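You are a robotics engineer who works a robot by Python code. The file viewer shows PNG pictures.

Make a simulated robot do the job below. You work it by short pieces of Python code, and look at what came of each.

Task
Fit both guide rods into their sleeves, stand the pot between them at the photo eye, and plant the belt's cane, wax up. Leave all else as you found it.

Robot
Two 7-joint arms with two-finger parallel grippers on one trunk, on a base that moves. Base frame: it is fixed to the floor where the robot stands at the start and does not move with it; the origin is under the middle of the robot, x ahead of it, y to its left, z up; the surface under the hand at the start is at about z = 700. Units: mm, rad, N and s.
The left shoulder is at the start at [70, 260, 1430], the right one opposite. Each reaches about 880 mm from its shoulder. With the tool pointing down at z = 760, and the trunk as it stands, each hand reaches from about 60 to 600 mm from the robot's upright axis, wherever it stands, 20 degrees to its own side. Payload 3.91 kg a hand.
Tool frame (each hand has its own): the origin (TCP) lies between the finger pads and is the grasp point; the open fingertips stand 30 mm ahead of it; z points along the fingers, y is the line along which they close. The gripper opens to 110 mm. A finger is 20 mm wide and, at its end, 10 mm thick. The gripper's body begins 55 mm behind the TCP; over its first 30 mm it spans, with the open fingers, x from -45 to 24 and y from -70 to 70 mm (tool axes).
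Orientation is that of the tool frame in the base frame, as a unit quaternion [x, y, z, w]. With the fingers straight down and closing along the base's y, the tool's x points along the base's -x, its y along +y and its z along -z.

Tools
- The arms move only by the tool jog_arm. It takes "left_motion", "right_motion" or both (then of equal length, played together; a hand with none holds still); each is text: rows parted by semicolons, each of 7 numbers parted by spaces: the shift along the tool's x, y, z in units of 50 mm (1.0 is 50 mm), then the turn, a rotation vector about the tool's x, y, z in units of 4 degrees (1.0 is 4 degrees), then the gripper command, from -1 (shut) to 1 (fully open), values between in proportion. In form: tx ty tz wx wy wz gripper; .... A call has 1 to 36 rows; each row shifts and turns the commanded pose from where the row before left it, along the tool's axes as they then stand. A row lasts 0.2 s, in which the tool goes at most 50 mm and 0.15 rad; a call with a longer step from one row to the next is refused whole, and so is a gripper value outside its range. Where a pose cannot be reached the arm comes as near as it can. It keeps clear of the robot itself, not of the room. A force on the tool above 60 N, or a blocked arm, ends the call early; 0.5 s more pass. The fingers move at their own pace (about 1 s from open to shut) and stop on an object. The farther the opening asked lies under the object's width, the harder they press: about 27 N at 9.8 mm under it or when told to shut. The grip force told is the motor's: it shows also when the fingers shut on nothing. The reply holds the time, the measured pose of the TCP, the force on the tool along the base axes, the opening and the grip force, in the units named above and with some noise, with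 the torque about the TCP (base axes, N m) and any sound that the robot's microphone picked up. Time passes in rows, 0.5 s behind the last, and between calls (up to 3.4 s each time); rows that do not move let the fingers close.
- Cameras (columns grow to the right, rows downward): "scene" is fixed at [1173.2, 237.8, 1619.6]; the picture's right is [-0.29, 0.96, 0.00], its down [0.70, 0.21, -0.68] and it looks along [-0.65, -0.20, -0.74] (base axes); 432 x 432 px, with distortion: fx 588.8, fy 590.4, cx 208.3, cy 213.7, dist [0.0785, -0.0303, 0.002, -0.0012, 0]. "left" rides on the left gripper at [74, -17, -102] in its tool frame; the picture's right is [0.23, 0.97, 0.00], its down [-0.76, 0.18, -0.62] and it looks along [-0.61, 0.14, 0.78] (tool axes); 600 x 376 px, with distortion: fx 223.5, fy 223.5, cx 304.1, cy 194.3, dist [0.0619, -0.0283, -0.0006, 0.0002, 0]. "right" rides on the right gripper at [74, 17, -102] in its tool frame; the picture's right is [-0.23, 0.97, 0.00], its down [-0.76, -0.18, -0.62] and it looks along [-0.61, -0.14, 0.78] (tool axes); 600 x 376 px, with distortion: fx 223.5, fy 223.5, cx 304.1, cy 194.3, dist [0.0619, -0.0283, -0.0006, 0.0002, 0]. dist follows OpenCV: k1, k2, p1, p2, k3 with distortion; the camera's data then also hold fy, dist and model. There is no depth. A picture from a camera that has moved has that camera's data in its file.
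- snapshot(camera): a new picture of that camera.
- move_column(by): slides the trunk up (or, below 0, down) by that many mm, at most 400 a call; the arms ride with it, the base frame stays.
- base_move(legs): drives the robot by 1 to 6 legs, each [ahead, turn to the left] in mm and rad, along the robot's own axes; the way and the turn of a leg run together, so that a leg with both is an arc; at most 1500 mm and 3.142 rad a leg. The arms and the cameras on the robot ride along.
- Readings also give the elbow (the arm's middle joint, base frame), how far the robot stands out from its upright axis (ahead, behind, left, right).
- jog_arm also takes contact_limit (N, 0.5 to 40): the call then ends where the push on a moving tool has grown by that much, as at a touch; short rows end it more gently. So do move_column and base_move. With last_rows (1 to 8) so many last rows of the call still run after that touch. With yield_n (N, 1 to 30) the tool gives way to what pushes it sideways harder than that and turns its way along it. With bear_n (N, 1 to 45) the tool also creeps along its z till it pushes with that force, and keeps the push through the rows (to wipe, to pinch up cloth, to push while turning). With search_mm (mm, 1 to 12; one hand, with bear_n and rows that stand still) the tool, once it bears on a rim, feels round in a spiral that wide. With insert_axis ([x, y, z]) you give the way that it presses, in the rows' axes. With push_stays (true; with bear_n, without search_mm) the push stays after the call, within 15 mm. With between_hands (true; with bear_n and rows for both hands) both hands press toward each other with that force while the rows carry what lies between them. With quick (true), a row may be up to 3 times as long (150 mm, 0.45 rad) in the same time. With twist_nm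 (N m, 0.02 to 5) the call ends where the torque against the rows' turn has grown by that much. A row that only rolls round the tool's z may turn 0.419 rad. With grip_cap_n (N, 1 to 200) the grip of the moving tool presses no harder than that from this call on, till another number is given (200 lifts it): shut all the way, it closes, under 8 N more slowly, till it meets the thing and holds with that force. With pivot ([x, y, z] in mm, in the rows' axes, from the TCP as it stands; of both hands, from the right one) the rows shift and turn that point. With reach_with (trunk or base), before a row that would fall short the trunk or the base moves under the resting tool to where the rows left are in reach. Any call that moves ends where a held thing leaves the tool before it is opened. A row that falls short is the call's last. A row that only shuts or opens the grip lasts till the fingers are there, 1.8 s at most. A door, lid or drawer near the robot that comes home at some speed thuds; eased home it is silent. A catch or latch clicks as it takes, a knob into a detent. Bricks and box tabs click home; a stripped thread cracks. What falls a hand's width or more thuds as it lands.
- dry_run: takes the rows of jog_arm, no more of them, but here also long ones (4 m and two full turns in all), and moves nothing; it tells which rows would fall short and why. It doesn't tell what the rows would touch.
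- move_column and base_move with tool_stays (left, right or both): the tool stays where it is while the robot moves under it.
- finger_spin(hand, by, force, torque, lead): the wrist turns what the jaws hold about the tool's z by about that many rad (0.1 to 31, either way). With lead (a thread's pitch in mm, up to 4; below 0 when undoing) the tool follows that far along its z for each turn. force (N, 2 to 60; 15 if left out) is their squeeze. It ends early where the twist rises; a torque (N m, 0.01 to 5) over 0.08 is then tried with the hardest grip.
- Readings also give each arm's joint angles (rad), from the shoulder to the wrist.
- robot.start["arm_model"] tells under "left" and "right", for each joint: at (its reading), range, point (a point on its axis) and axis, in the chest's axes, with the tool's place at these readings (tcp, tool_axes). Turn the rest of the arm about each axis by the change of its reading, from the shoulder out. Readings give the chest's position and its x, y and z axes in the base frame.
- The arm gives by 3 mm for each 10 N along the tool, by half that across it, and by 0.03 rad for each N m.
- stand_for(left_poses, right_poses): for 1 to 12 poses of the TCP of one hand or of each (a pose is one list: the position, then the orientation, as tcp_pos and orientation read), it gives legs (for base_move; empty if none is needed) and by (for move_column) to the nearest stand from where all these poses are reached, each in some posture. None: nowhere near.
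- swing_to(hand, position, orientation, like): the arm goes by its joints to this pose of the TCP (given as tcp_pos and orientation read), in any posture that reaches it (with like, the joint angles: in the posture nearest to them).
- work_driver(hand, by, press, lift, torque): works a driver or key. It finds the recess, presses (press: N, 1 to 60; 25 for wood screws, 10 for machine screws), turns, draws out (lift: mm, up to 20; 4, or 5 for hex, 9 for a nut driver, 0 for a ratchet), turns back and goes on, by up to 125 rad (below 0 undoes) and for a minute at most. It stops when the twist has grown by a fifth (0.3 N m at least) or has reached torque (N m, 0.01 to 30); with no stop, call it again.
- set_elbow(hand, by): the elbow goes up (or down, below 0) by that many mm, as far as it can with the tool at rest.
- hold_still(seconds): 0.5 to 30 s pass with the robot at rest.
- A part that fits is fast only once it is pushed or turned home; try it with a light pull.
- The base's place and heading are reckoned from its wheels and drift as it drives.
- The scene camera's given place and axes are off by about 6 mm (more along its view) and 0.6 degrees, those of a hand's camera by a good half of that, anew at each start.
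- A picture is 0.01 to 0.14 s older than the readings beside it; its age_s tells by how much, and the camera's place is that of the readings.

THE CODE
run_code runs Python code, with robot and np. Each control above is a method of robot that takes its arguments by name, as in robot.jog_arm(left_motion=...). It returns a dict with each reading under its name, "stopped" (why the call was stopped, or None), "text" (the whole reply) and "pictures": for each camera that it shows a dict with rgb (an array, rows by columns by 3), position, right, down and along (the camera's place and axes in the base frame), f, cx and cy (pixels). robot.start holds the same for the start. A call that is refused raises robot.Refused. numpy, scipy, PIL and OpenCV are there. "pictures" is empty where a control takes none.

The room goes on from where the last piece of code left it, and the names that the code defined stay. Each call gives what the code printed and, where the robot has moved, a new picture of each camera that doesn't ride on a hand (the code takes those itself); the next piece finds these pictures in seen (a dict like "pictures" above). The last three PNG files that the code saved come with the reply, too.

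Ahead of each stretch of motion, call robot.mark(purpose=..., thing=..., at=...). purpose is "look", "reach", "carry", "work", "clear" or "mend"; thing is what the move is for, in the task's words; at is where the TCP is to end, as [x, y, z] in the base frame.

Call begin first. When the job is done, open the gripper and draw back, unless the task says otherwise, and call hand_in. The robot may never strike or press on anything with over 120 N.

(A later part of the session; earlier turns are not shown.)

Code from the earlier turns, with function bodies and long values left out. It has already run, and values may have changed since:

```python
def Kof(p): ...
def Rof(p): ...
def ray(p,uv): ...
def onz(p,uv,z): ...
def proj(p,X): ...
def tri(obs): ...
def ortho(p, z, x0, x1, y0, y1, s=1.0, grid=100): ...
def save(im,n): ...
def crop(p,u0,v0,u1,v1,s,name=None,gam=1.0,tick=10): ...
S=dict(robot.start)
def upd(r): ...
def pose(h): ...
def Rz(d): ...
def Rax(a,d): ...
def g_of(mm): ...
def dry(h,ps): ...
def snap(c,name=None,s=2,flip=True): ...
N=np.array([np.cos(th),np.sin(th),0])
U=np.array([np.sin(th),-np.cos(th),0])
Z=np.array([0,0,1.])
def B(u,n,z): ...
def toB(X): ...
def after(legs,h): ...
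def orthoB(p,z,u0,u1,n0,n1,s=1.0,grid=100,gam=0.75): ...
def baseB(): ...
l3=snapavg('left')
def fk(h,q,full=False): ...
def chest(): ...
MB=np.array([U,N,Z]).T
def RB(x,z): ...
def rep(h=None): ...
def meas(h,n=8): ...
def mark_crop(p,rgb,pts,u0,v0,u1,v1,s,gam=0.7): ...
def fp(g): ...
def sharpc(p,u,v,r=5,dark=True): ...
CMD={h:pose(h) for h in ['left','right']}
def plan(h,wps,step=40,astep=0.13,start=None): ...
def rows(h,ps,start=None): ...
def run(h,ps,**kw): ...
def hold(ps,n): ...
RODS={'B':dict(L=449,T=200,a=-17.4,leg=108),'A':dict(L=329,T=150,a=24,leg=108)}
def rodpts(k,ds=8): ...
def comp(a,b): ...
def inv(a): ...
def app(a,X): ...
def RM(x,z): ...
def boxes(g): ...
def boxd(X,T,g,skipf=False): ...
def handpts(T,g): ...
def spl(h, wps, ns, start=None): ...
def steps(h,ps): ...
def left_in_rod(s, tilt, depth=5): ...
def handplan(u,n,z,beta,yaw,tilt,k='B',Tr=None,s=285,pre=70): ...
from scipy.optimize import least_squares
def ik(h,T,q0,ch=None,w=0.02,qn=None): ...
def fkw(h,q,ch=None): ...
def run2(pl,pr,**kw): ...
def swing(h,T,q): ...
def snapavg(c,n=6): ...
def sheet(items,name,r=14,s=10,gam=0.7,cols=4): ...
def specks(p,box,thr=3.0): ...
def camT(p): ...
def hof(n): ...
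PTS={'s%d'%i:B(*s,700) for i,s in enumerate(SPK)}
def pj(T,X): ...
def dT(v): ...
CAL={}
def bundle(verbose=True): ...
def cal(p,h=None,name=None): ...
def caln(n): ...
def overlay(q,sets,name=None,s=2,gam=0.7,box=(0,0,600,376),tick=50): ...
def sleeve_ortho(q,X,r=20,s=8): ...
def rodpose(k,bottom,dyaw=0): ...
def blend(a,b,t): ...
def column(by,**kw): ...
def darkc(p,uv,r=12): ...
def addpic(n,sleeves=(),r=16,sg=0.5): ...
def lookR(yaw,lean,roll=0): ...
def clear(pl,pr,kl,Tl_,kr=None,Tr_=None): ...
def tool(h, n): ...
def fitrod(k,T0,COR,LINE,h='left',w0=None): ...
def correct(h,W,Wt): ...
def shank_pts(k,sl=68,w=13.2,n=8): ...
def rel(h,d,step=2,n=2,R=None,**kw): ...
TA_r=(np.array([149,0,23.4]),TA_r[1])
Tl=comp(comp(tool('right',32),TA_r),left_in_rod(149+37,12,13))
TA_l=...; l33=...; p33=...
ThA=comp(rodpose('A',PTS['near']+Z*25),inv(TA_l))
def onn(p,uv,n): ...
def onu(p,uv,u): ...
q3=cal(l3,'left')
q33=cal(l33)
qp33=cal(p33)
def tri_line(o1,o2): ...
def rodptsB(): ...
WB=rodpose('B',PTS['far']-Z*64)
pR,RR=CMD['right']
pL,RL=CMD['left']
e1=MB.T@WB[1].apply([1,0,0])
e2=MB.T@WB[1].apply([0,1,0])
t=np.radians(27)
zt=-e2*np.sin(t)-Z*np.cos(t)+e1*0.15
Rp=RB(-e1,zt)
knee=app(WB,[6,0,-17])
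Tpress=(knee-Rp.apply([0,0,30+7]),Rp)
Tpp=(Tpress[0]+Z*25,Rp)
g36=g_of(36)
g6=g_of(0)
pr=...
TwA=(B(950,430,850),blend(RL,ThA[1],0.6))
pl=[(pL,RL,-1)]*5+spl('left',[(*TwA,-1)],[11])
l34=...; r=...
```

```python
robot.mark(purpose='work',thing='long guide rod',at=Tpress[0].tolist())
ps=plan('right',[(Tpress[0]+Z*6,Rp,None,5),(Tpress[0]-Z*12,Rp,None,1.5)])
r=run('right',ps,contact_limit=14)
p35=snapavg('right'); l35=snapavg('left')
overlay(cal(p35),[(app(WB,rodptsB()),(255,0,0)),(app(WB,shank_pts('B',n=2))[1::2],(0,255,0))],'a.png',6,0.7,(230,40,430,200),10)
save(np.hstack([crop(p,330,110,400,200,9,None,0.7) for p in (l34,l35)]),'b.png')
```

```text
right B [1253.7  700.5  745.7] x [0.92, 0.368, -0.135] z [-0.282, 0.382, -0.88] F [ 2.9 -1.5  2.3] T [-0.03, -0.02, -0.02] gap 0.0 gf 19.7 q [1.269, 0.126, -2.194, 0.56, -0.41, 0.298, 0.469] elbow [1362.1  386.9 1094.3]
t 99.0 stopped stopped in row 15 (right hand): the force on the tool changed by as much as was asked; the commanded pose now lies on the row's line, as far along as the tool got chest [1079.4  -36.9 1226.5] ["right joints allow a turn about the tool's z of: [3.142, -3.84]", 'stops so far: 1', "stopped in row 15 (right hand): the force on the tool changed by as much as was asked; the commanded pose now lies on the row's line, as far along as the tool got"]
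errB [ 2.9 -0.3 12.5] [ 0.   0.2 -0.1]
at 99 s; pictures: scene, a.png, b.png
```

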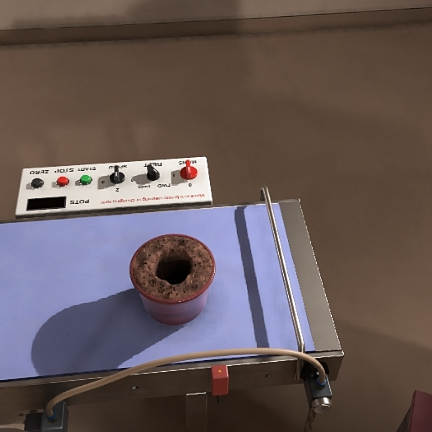

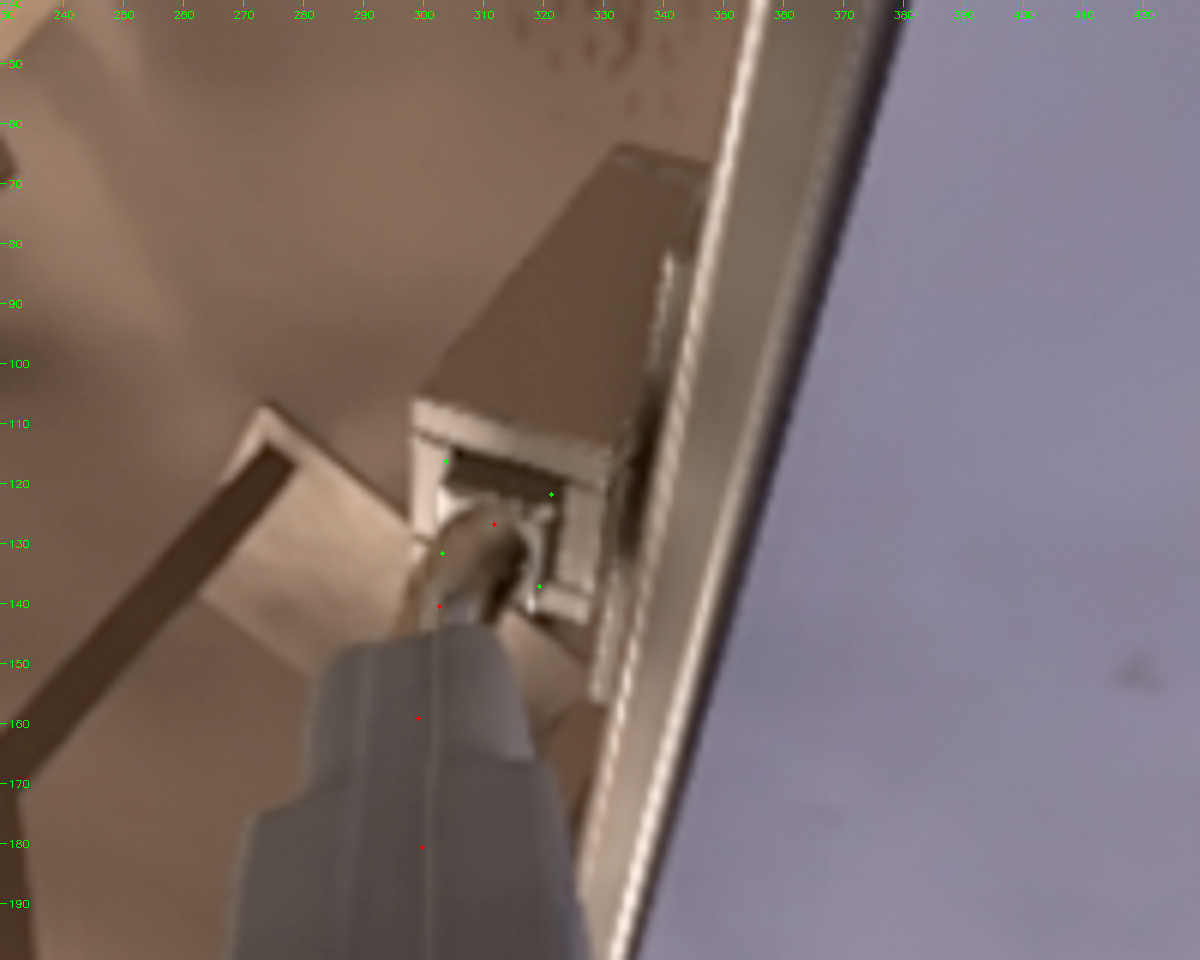

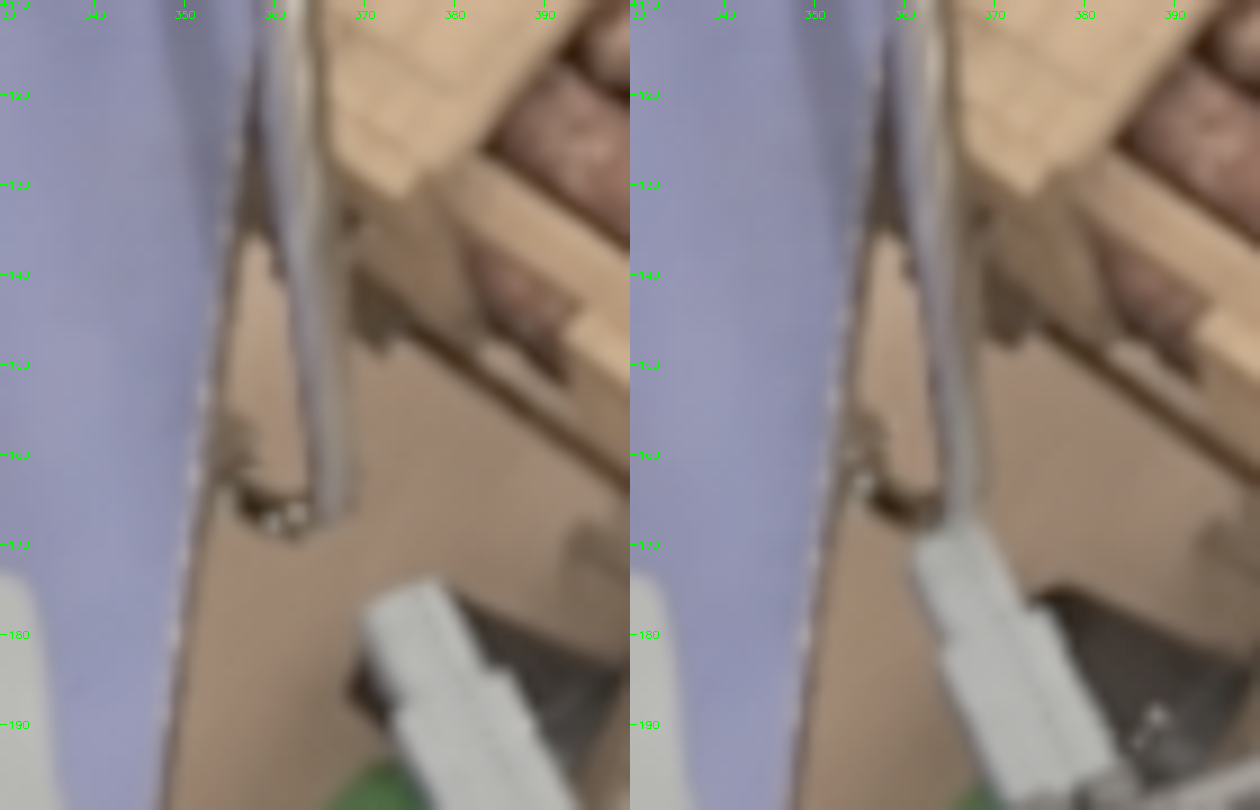

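```python
q=cal(p35)
for n,uv,u in [('top outer',(298.3,106),1258.7),('bottom outer',(332.7,63),1258.7),('floor line',(331,65.3),1258.7),('square top',(302.3,120.5),1252.8),('square top',(321.7,124),1252.8),('hole',(304.3,114),1253.4)]: print(n,onu(q,uv,u))
crop(p35,290,55,360,145,12,'a.png',0.7)
c,C=chest()
for up_ in (140,200):
  for dz in (0,-25,-85): 
    q_,e,el=ik('left',(ThA[0]+Z*dz,ThA[1]),S['left_joint angles'],(c+[0,0,up_],C)); print(up_,dz,q_.round(2).tolist(),round(e,3),el)
print(toB(ThA[0]))
pl=plan('left',[(ThA[0]+Z*10,ThA[1],-1,15),(ThA[0]-Z*86,ThA[1],-1,8)]); dry('left',pl)
```

```text
top outer [1258.7  728.3  689.1]
bottom outer [1258.7  728.3  621.9]
floor line [1258.7  728.2  626.2]
square top [1252.8  722.5  694.5]
square top [1252.8  709.3  691.6]
hole [1253.4  723.9  688.2]
140 0 [0.46, 0.45, -0.88, 1.74, -1.42, -1.01, 0.3] 0.0 [ 676.7  206.9 1060.6]
140 -25 [0.43, 0.46, -0.92, 1.67, -1.23, -1.01, 0.13] 0.0 [ 672.5  197.7 1057.5]
140 -85 [0.45, 0.48, -1.12, 1.5, -0.84, -0.9, -0.11] 0.001 [ 671.4  197.2 1057.8]
200 0 [0.44, 0.48, -1.03, 1.58, -0.98, -0.96, -0.03] 0.001 [ 669.2  195.5 1117.9]
200 -25 [0.45, 0.48, -1.12, 1.5, -0.84, -0.9, -0.11] 0.001 [ 671.4  197.2 1117.8]
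200 -85 [0.47, 0.42, -1.28, 1.27, -0.58, -0.76, -0.25] 0.001 [ 692.1  203.2 1111.8]
[913.4 371.6 832.7]
every row is in reach
at 99 s; pictures: scene, a.png
```

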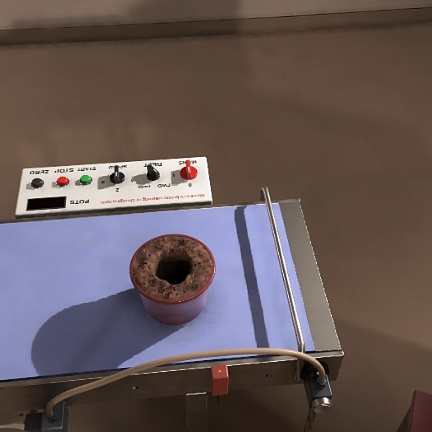

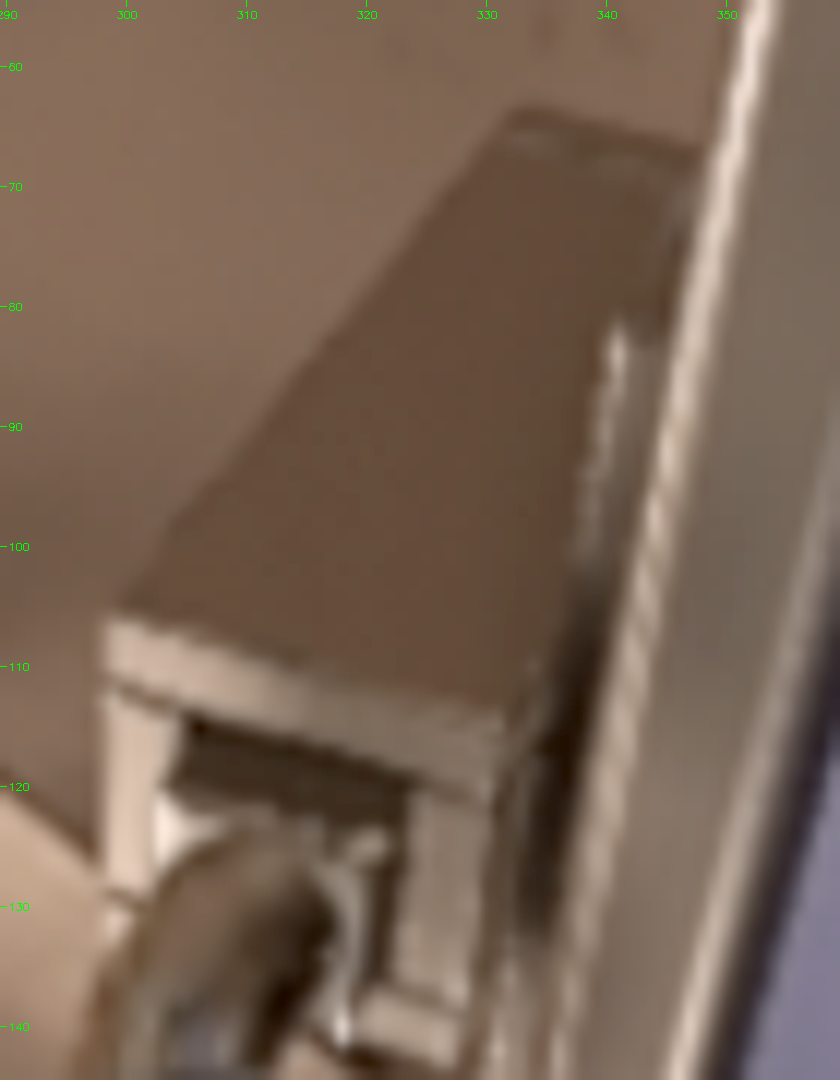

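```python
robot.mark(purpose='clear',thing='long guide rod',at=(CMD['right'][0]+Z*120).tolist())
r=column(120,tool_stays='left')
Tm=(ThA[0]+B(20,62,12),ThA[1])
for pos,yaw,lean,roll in [((1175,375,800),100,5,0),((1165,385,810),95,8,0),((1170,370,800),90,10,0)]:
    To=(B(*pos),lookR(yaw,lean,roll)); Cc=comp(To,CAL['M']['right'])
    print(pos,toB(Cc[0]),pj(Cc,[PTS['near']+Z*z for z in (0,25,93,130)]).round().tolist(),pj(Cc,app(comp(Tm,TA_l),[[0,0,-110],[0,0,-40]])).round().tolist(),pj(Cc,app(comp(CMD['left'],TA_l),[[0,0,-110],[0,0,-40]])).round().tolist())
    pr=plan('right',[(To[0]+B(50,60,40),blend(CMD['right'][1],To[1],.8),-1),(*To,-1)],step=30); print(len(pr)); dry('right',pr)
```

```text
left B [949.9 430.1 847.8] x [-0.928, 0.373, 0.021] z [0.235, 0.626, -0.744] F [ 0.5 -0.1 -0.6] T [-0.01, 0.05, -0.05] gap 11.4 gf 26.8 q [0.384, 0.588, -1.211, 1.878, 0.065, -1.002, -0.67] elbow [ 635.1  168.5 1044.3]
right B [1249.9  699.6  863.7] x [0.92, 0.368, -0.137] z [-0.284, 0.381, -0.88] F [-0.3  0.6  0.7] T [0.0, -0.04, 0.02] gap 0.0 gf 19.9 q [1.264, 0.122, -2.185, 0.559, -0.414, 0.291, 0.463] elbow [1360.8  385.7 1215.2]
t 101.9 stopped None chest [1079.9  -35.1 1346.5] ['stops so far: 1']
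(1175, 375, 800) [1256.4  369.9  891. ] [[371.0, 177.0], [377.0, 191.0], [397.0, 243.0], [412.0, 285.0]] [[321.0, 188.0], [328.0, 247.0]] [[247.0, 169.0], [284.0, 234.0]]
12
every row is in reach
(1165, 385, 810) [1250.3  373.2  896.7] [[386.0, 151.0], [392.0, 165.0], [416.0, 215.0], [435.0, 254.0]] [[335.0, 165.0], [346.0, 222.0]] [[260.0, 150.0], [302.0, 210.0]]
12
every row is in reach
(1170, 370, 800) [1256.9  350.8  883.7] [[381.0, 152.0], [387.0, 167.0], [410.0, 221.0], [428.0, 263.0]] [[326.0, 172.0], [335.0, 234.0]] [[246.0, 165.0], [287.0, 227.0]]
13
every row is in reach
at 102 s; pictures: scene
```

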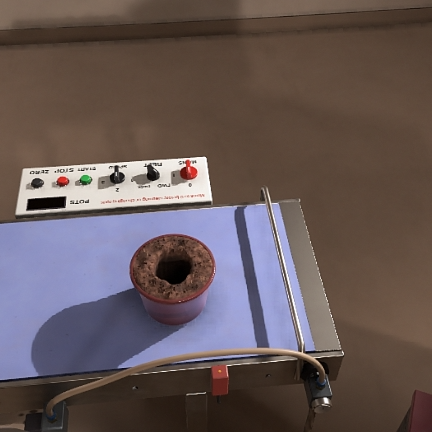

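```python
To=(B(1160,385,815),lookR(92,14,0))
To1=(B(1200,500,850),lookR(100,12,-8))
Tm=(ThA[0]+B(18,32,8),blend(CMD['left'][1],ThA[1],.75))
for a,b in ((To1,Tm),(To,ThA)): print(pj(comp(a,CAL['M']['right']),np.vstack([app(comp(b,TA_l),[[0,0,-110],[0,0,-42]]),PTS['near']])).round().tolist())
pr=spl('right',[(*To1,-1)],[9]); pl=spl('left',[(*Tm,-1)],[9])
pr2=spl('right',[(*To,-1)],[6],To1); pl2=spl('left',[(*ThA,-1)],[5],Tm); pl2=hold(pl2,2); pr2=hold(pr2,1)
clear(pl+pl2,pr+pr2,'A',TA_l)
print('A low',[round(app(comp(a[:2],TA_l),rodpts('A'))[:,2].min()) for a in pl+pl2])
r=robot.dry_run(left_motion=rows('left',pl+pl2),right_motion=rows('right',pr+pr2)); print(r['text'])
if 'every row' in r['text']:
    robot.mark(purpose='carry',thing='short guide rod',at=ThA[0].tolist())
    r=run2(pl,pr)
    p36=snapavg('right'); l36=snapavg('left')
    overlay(cal(p36),[(app(comp(tool('left',36),TA_l),rodpts('A')),(255,0,0)),([PTS['near']],(0,255,0))],'a.png')
    overlay(cal(l36),[(app(comp(tool('left',36),TA_l),rodpts('A')),(255,0,0))],'b.png')
```

```text
[[456.0, 151.0], [487.0, 202.0], [482.0, 148.0]]
[[394.0, 141.0], [418.0, 192.0], [388.0, 126.0]]
rod-hand [237, 225, 212, 199, 186, 174, 162, 151, 141, 132, 123, 115, 107, 100, 86, 86]
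hands [280, 264, 249, 234, 221, 209, 199, 189, 180, 174, 169, 164, 159, 155, 150, 150]
A low [735, 732, 729, 726, 724, 722, 720, 719, 718, 716, 714, 713, 711, 710, 710, 710]
every row is in reach
left B [929.1 403.7 843.2] x [-0.911, 0.413, -0.0] z [0.138, 0.304, -0.943] F [ 0.8 -0.7 -0.4] T [0.03, 0.03, -0.01] gap 11.4 gf 26.9 q [0.438, 0.424, -0.785, 1.796, -1.37, -1.08, 0.222] elbow [ 682.7  202.6 1035.3]
right B [1201.6  498.4  850.5] x [0.965, 0.171, -0.201] z [-0.22, 0.101, -0.97] F [ 0.3 -0.6  1.1] T [-0.0, 0.02, 0.01] gap 0.0 gf 19.4 q [1.328, 0.318, -2.068, 1.421, -0.723, -0.136, 0.918] elbow [1432.   387.4 1241.9]
t 104.1 stopped None chest [1079.1  -36.1 1345.1] ["left joints allow a turn about the tool's z of: [4.014, -2.793]", "right joints allow a turn about the tool's z of: [2.793, -4.189]", 'stops so far: 1']
errB [-2.3  0.   2.5] [-0.2 -0.1 -0. ]
errB [ 1.6 -1.6  0.5] [-0.  -0.4  0.1]
at 104 s; pictures: scene, a.png, b.png
```

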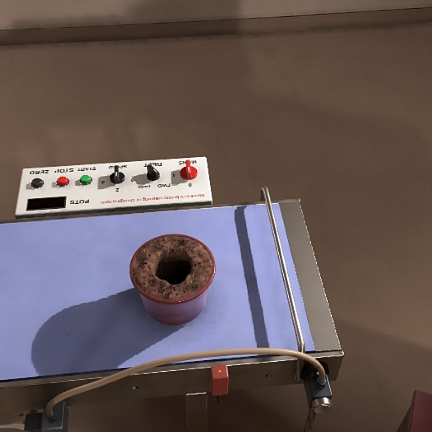

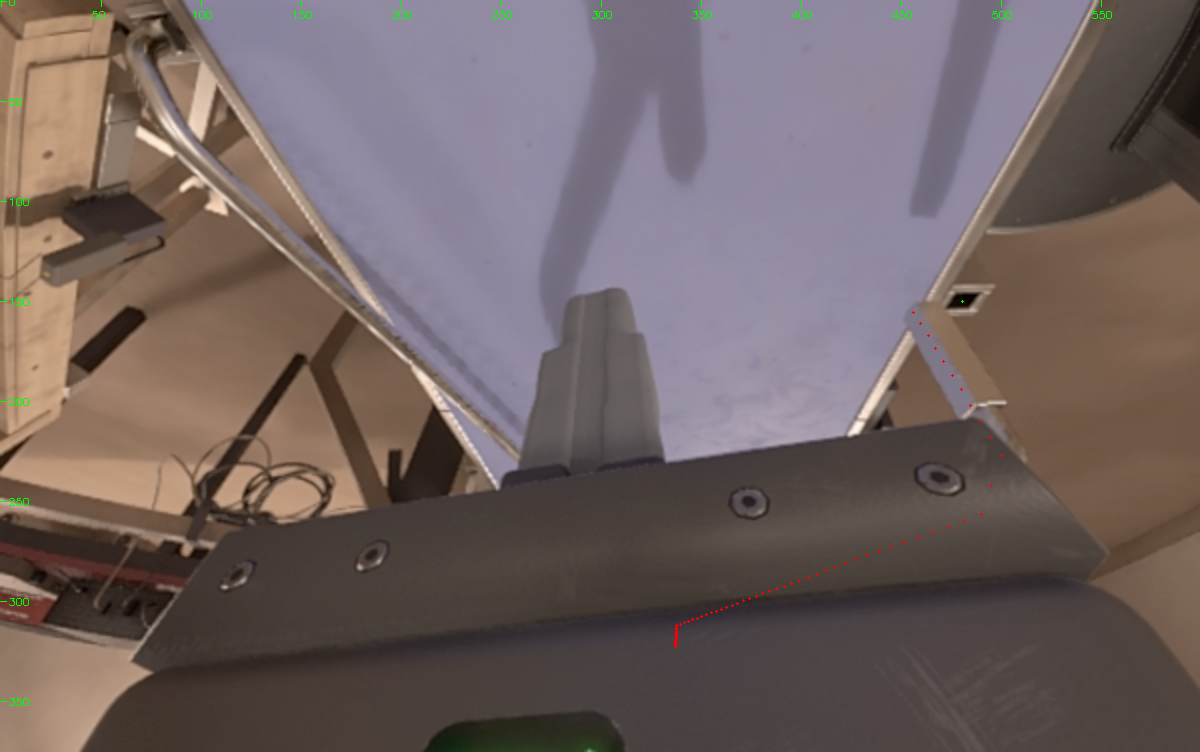

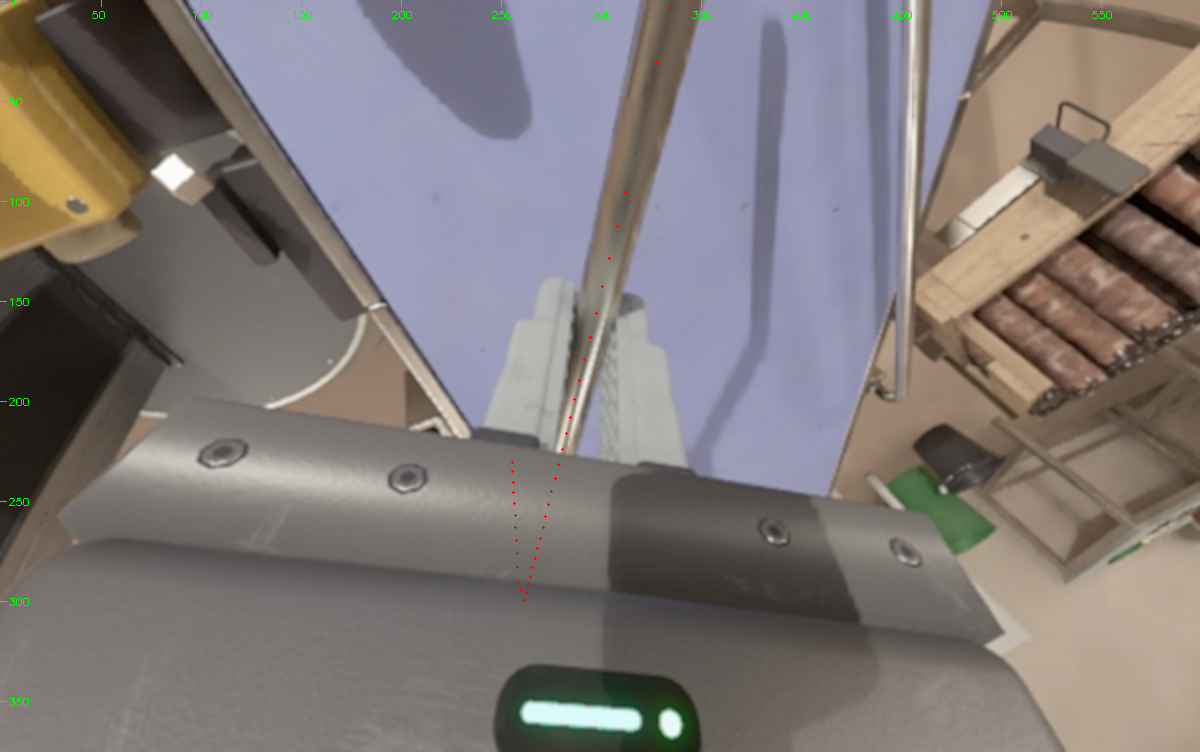

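```python
r=run2(pl2,pr2)
p37=snapavg('right'); l37=snapavg('left')
its=addpic('p36',['near'],12,.4)+addpic('p37',['near'],12,.3)+addpic('l36'); bundle(False)
overlay(caln('p37'),[(app(comp(tool('left',37),TA_l),shank_pts('A',n=2)),(255,0,0)),([PTS['near']],(0,255,0))],'a.png',11,0.7,(360,110,450,215),10)
overlay(caln('p36'),[(app(comp(tool('left',36),TA_l),shank_pts('A',n=2)),(255,0,0)),([PTS['near']],(0,255,0))],'b.png',13,0.7,(435,135,515,220),10)
```

```text
left B [911.4 370.7 833.6] x [-0.905, 0.425, -0.004] z [0.094, 0.191, -0.977] F [ 0.2 -0.5 -0.1] T [0.01, 0.01, 0.0] gap 11.4 gf 27.0 q [0.593, 0.499, -1.059, 1.819, -1.452, -0.93, 0.511] elbow [ 660.2  238.5 1068.7]
right B [1156.9  381.6  816.8] x [0.971, 0.038, -0.237] z [-0.237, -0.009, -0.972] F [ 0.1 -0.   0.1] T [0.01, 0.02, -0.01] gap 0.0 gf 19.5 q [1.196, 0.291, -2.042, 1.627, -0.766, -0.311, 1.189] elbow [1420.8  374.3 1200.4]
t 105.7 stopped None chest [1079.1  -36.2 1345.4] ["left joints allow a turn about the tool's z of: [3.665, -2.443]", "right joints allow a turn about the tool's z of: [2.094, -4.363]", 'stops so far: 1']
errB [-1.9 -1.   0.9] [ 0.2  0.  -0.1]
errB [-3.1 -3.4  1.8] [ 0.  -0.3  0.2]
p36 near (np.float64(480.79), np.float64(149.77)) [480.9 150.1]
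p37 near (np.float64(384.26), np.float64(126.4)) [385.3 126. ]
cost 98.17111452326392 240 [5.95, 1.93, 1.49, -0.23, 0.14, -0.25, 2.55, -0.34, 4.35, -0.19, -0.08, -0.1, 23.13, -63.15, 25.54, 46.42, 9.76, 0.81, 30.29, -0.64]
near [1083.5  295.8  685.4] [0.6 0.5 0.9]
far [1246.1  716.7  685.8] [0.4 0.3 0.6]
left [  73.   -10.9 -101.2]
right [ 71.   19.1 -97.6]
at 106 s; pictures: scene, a.png, b.png
```

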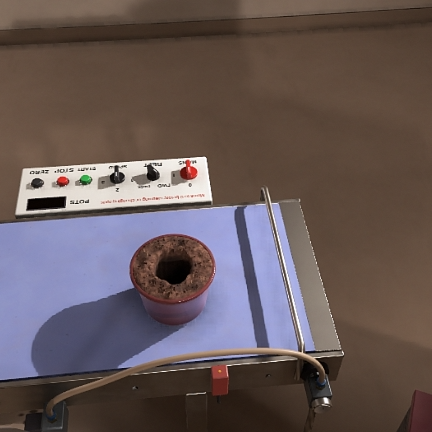

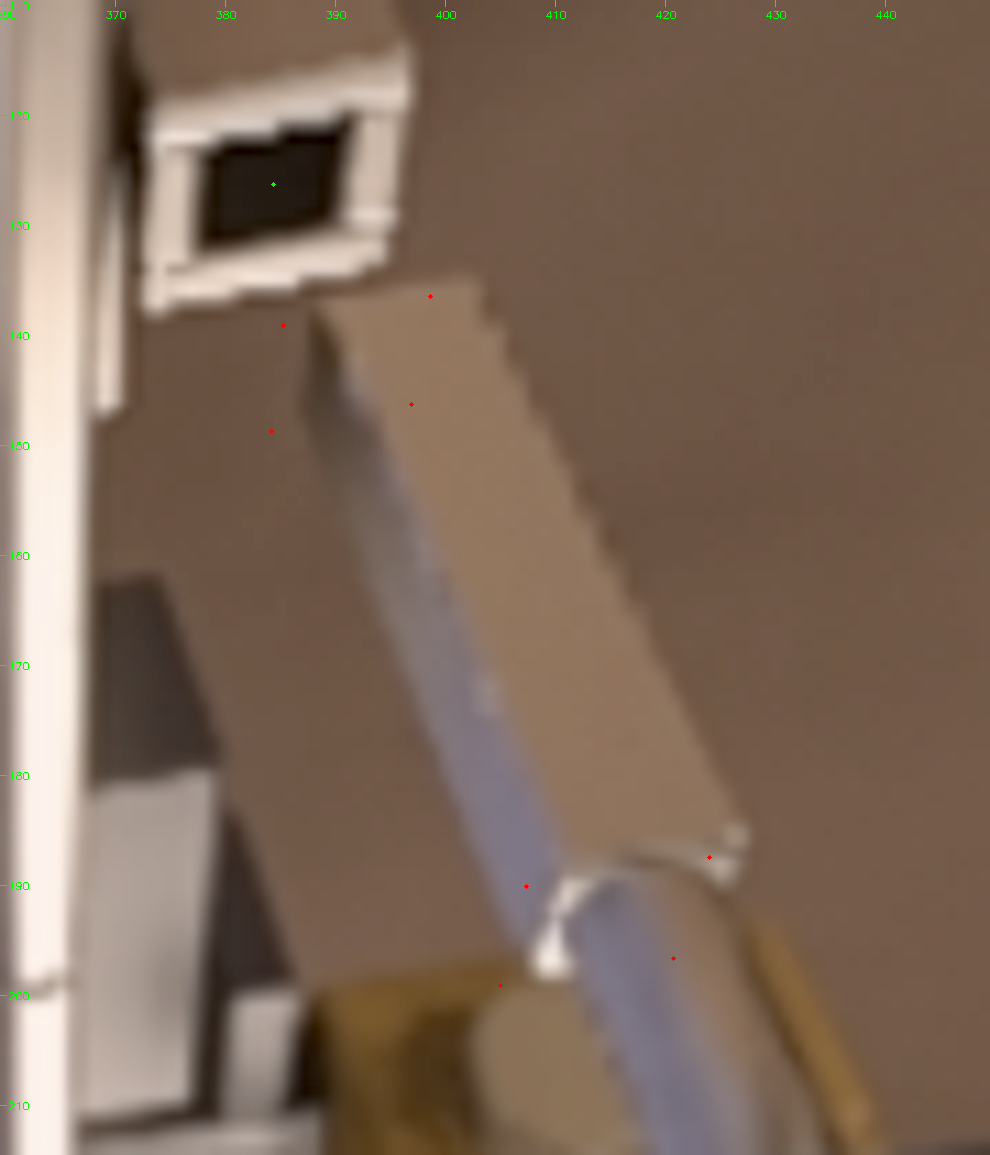

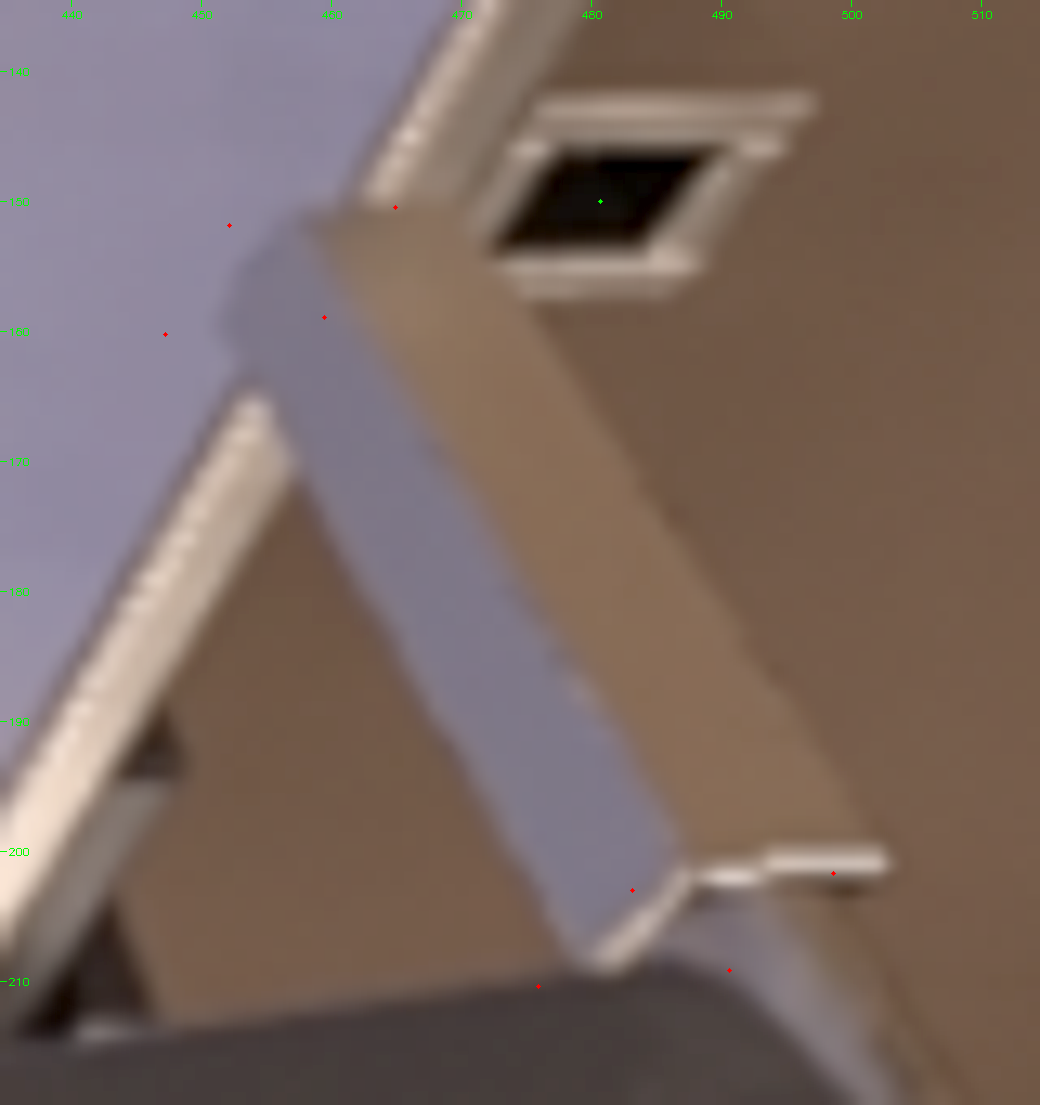

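```python
CORA=[(37,1,1,0,(388,136.8)),(37,1,-1,0,(402.7,134.5)),(37,-1,1,0,(386.8,147.3),.7),(37,1,1,1,(411.2,188.5)),(37,1,-1,1,(427.7,185)),(37,-1,1,1,(408.2,198.7)),
(36,1,1,0,(457,151)),(36,1,-1,0,(470.3,150.3),.8),(36,-1,1,0,(451.3,159.5),.7),(36,1,1,1,(487.3,201.3)),(36,1,-1,1,(503,200.3)),(36,-1,1,1,(479.5,209.7))]
import inspect
def fitrod2(k,T0,COR,gz):
    ns=sorted({c[0] for c in COR}); TL={n:tool('left',n) for n in ns}; CT={n:camT(caln('p%d'%n)) for n in ns}
    x0=np.r_[np.zeros(6),RODS[k]['leg'],68,13.2,RODS[k]['a'],np.zeros(3*len(ns))]
    def f(x,show=False):
        T=comp(T0,dT(x[:6])); leg,sl,w,a=x[6:10]; a=np.radians(a)
        eu=-np.array([np.cos(a),np.sin(a),0]); en=np.cross(Z,eu); r=[x[10:]/.7,[(x[9]-RODS[k]['a'])/1.2,(w-13.2)/.2,(leg-108.5)/1.5,(sl-68)/.6]]
        d=T[1].apply([1,0,0]); g=T[0]-d*T[0][0]/d[0]; r.append([g[1]/.3,d[1]/.006,(g[2]-gz)/1.5,d[2]/.015])
        for i,n in enumerate(ns):
            W=comp(TL[n],T); W=(W[0]+x[10+3*i:13+3*i],W[1])
            for c in COR:
                if c[0]!=n: continue
                X=(eu*c[1]+en*c[2])*w/2+Z*(-leg+sl*c[3]); e=pj(CT[n],app(W,X))[0]-c[4]; r.append(e/(c[5] if len(c)>5 else .5))
                if show: print(c[:4],e)
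        return np.concatenate(r)
    s=least_squares(f,x0,loss='soft_l1',f_scale=2); f(s.x,True); print(s.x.round(2).tolist()); print('sd',np.sqrt(np.diag(np.linalg.inv(s.jac.T@s.jac)))[:10].round(2).tolist())
    T=comp(T0,dT(s.x[:6])); W=comp(TL[ns[-1]],T); W=(W[0]+s.x[-3:],W[1])
    print('bottom',toB(app(W,[0,0,-s.x[6]])),'axis',(MB.T@W[1].apply(Z)).round(3).tolist())
    return T,s.x,W
T,x,W=fitrod2('A',TA_l,CORA,13)
if np.linalg.norm(x[:3])<8 and np.abs(x[3:6]).max()<4:
    TA_l=T; RODS['A'].update(leg=float(x[6]),a=float(x[9]))
    Tn=correct('left',W,rodpose('A',PTS['near']+Z*5)); print(toB(Tn[0]-CMD['left'][0]))
    robot.mark(purpose='carry',thing='short guide rod',at=(Tn[0]-Z*66).tolist())
    r=run('left',hold(plan('left',[(*Tn,-1,5)]),2))
    p38=snapavg('right'); l38=snapavg('left')
    overlay(cal(p38),[(app(comp(tool('left',38),TA_l),shank_pts('A',n=2)),(255,0,0)),([PTS['near']],(0,255,0))],'a.png',11,0.7,(360,105,450,205),10)
    print(proj(cal(p38),[PTS['near']+Z*z for z in (0,10)]))
```

```text
(36, 1, 1, 0) [-0.6 -0.3]
(36, 1, -1, 0) [-0.7 -0.9]
(36, -1, 1, 0) [-0.1 -0.1]
(36, 1, 1, 1) [0.1 0.5]
(36, 1, -1, 1) [0.3 0.3]
(36, -1, 1, 1) [ 0.3 -0.2]
(37, 1, 1, 0) [0.7 0.4]
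(37, 1, -1, 0) [-0.2  0.1]
(37, -1, 1, 0) [ 0.6 -0.1]
(37, 1, 1, 1) [-0.5 -0.2]
(37, 1, -1, 1) [0.2 0.7]
(37, -1, 1, 1) [-0.2 -1.1]
[-3.22, 0.04, 0.23, 0.79, 0.16, -0.09, 108.79, 67.45, 13.34, 25.77, -0.19, 0.23, -0.22, 0.24, -0.23, 0.13]
sd [0.85, 0.96, 1.38, 0.53, 0.36, 0.31, 1.28, 0.6, 0.16, 0.9]
bottom [1084.2  292.5  712.7] axis [0.003, 0.009, 1.0]
[ -1.3   1.6 -22.1]
left B [911.  373.4 810.8] x [-0.905, 0.425, -0.004] z [0.095, 0.193, -0.977] F [-0.1 -0.5  0. ] T [0.02, -0.01, 0.0] gap 11.4 gf 27.2 q [0.637, 0.529, -1.206, 1.759, -1.236, -0.897, 0.407] elbow [ 653.1  246.  1078.1]
t 107.3 stopped None chest [1077.8  -35.9 1347.3] ["left joints allow a turn about the tool's z of: [4.014, -2.793]", 'stops so far: 1']
errB [-1.   0.2  0.2] [-0.2  0.2 -0.3]
[[385.1 126.2]
 [387.5 131.8]]
at 107 s; pictures: scene, a.png
```

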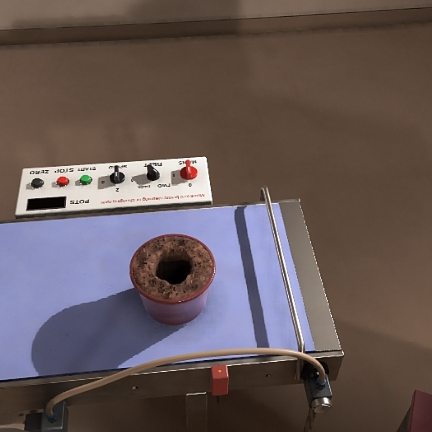

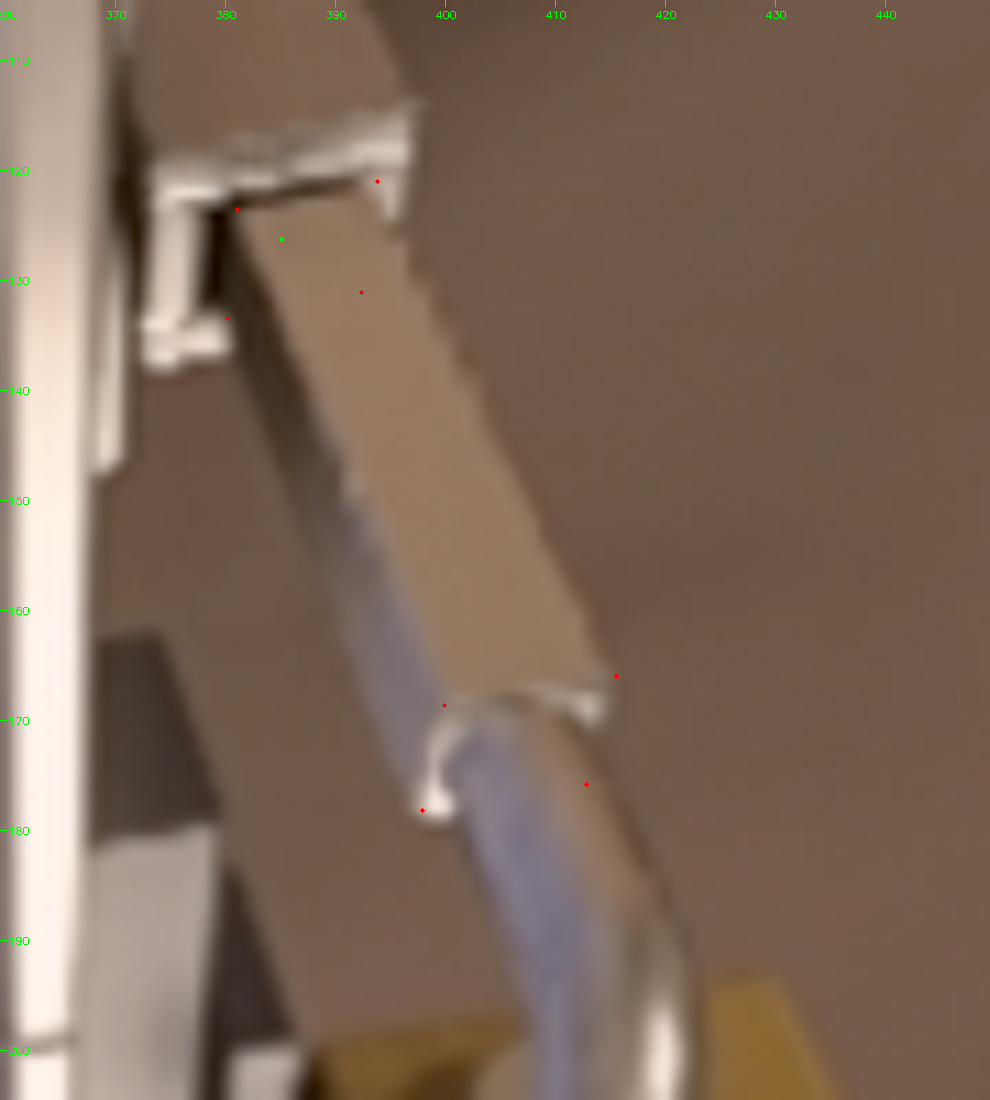

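```python
p,Q=CMD['left']
robot.mark(purpose='work',thing='short guide rod',at=(p-Z*65).tolist())
r=run('left',hold(plan('left',[(p+B(-0.9,1.1,-1),Q,None,1),(p+B(-0.9,1.1,-8),Q,None,1.5)]),2),contact_limit=4)
p39=snapavg('right'); l39=snapavg('left')
overlay(cal(p39),[(app(comp(tool('left',39),TA_l),shank_pts('A',n=2)),(255,0,0)),([PTS['near']],(0,255,0))],'a.png',11,0.7,(360,105,450,205),10)
```

```text
left B [909.9 373.8 803.4] x [-0.907, 0.422, -0.004] z [0.095, 0.193, -0.977] F [-0.7  1.2 -0.5] T [0.02, 0.0, 0.04] gap 11.4 gf 27.0 q [0.625, 0.531, -1.21, 1.738, -1.19, -0.899, 0.36] elbow [ 653.7  241.8 1077.1]
t 109.2 stopped None chest [1077.7  -35.8 1347.3] ["left joints allow a turn about the tool's z of: [3.84, -2.967]", 'stops so far: 1']
errB [-1.3 -0.6  0.8] [-0.2  0.1 -0.1]
at 109 s; pictures: scene, a.png
```

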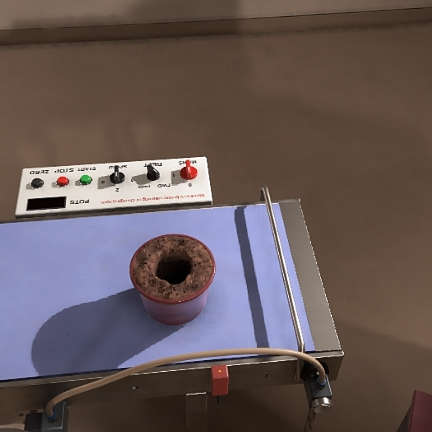

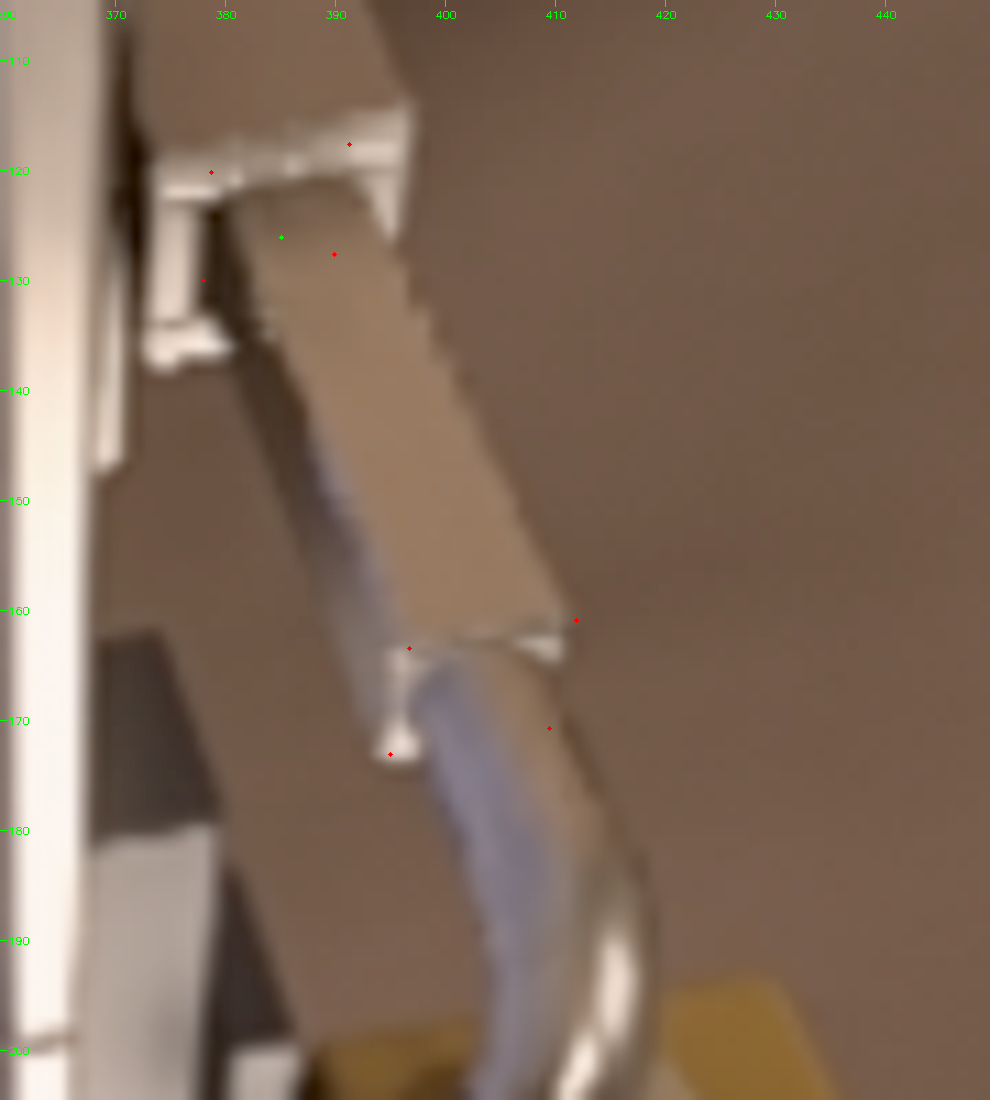

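```python
r=rel('left',(0.3,0,-26),3,1,contact_limit=5)
p40=snapavg('right'); l40=snapavg('left')
overlay(cal(p40),[(app(comp(tool('left',40),TA_l),shank_pts('A',n=2)),(255,0,0)),([PTS['near']],(0,255,0))],'a.png',9,0.7,(360,95,450,195),10)
crop(l40,0,0,600,376,2,'b.png',0.7,50)
```

```text
left B [911.6 375.2 778. ] x [-0.904, 0.428, -0.003] z [0.098, 0.198, -0.975] F [-0.1 -0.9 -0.2] T [-0.05, 0.02, -0.15] gap 11.4 gf 26.5 q [0.592, 0.529, -1.237, 1.665, -1.035, -0.894, 0.209] elbow [ 655.2  232.5 1069.3]
t 112.0 stopped None chest [1077.7  -36.  1347.3] ["left joints allow a turn about the tool's z of: [3.84, -5.585]", 'stops so far: 1']
errB [0.2 0.9 1.4] [ 0.1  0.1 -0.5]
at 112 s; pictures: scene, a.png, b.png
```

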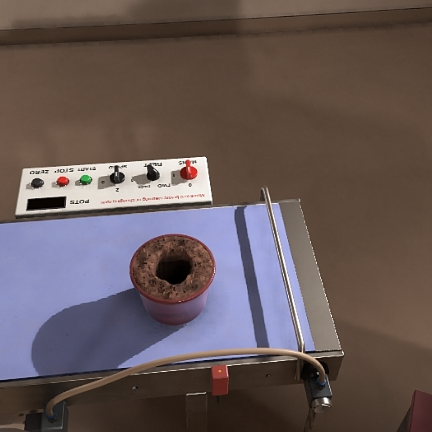

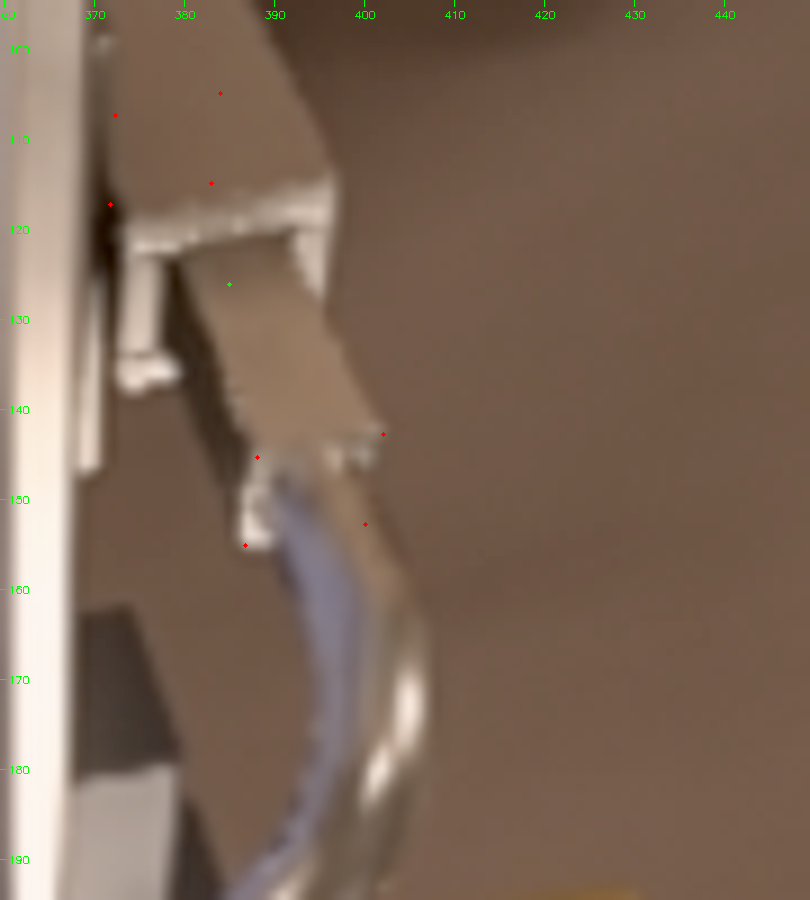

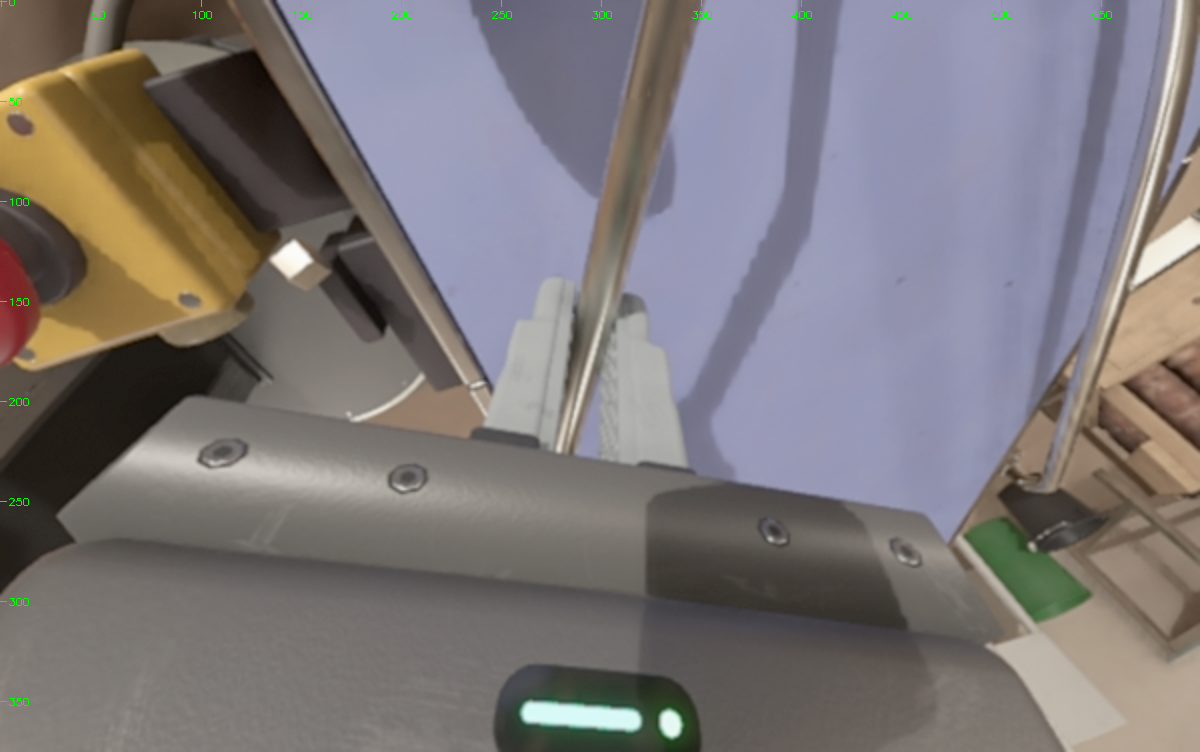

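```python
p,Q=CMD['left']
r=run('left',hold(plan('left',[(p+B(-0.7,-1.2,-6),Q,None,3),(p+B(-0.7,-1.2,-33),Q,None,3)]),2),contact_limit=5)
p41=snapavg('right'); l41=snapavg('left')
overlay(cal(p41),[(app(comp(tool('left',41),TA_l),shank_pts('A',n=2)),(255,0,0)),([PTS['near']],(0,255,0))],'a.png',9,0.7,(340,95,440,215),10)
crop(l41,0,0,600,376,2,'b.png',0.7,50)
WA=comp(tool('left',41),TA_l); print(toB(app(WA,[0,0,-RODS['A']['leg']])-PTS['near']))
```

```text
left B [909.7 372.1 745.8] x [-0.909, 0.418, -0.0] z [0.092, 0.199, -0.976] F [ 0.7  0.4 -1.4] T [-0.0, -0.05, 0.04] gap 11.4 gf 26.9 q [0.559, 0.52, -1.278, 1.576, -0.866, -0.869, 0.075] elbow [ 657.8  222.4 1061.6]
t 115.0 stopped None chest [1077.6  -35.9 1347.3] ["left joints allow a turn about the tool's z of: [3.84, -5.236]", 'stops so far: 1']
errB [-1.  -1.   2.2] [0.1 0.2 0.2]
[  0.4  -0.8 -61.6]
at 115 s; pictures: scene, a.png, b.png
```

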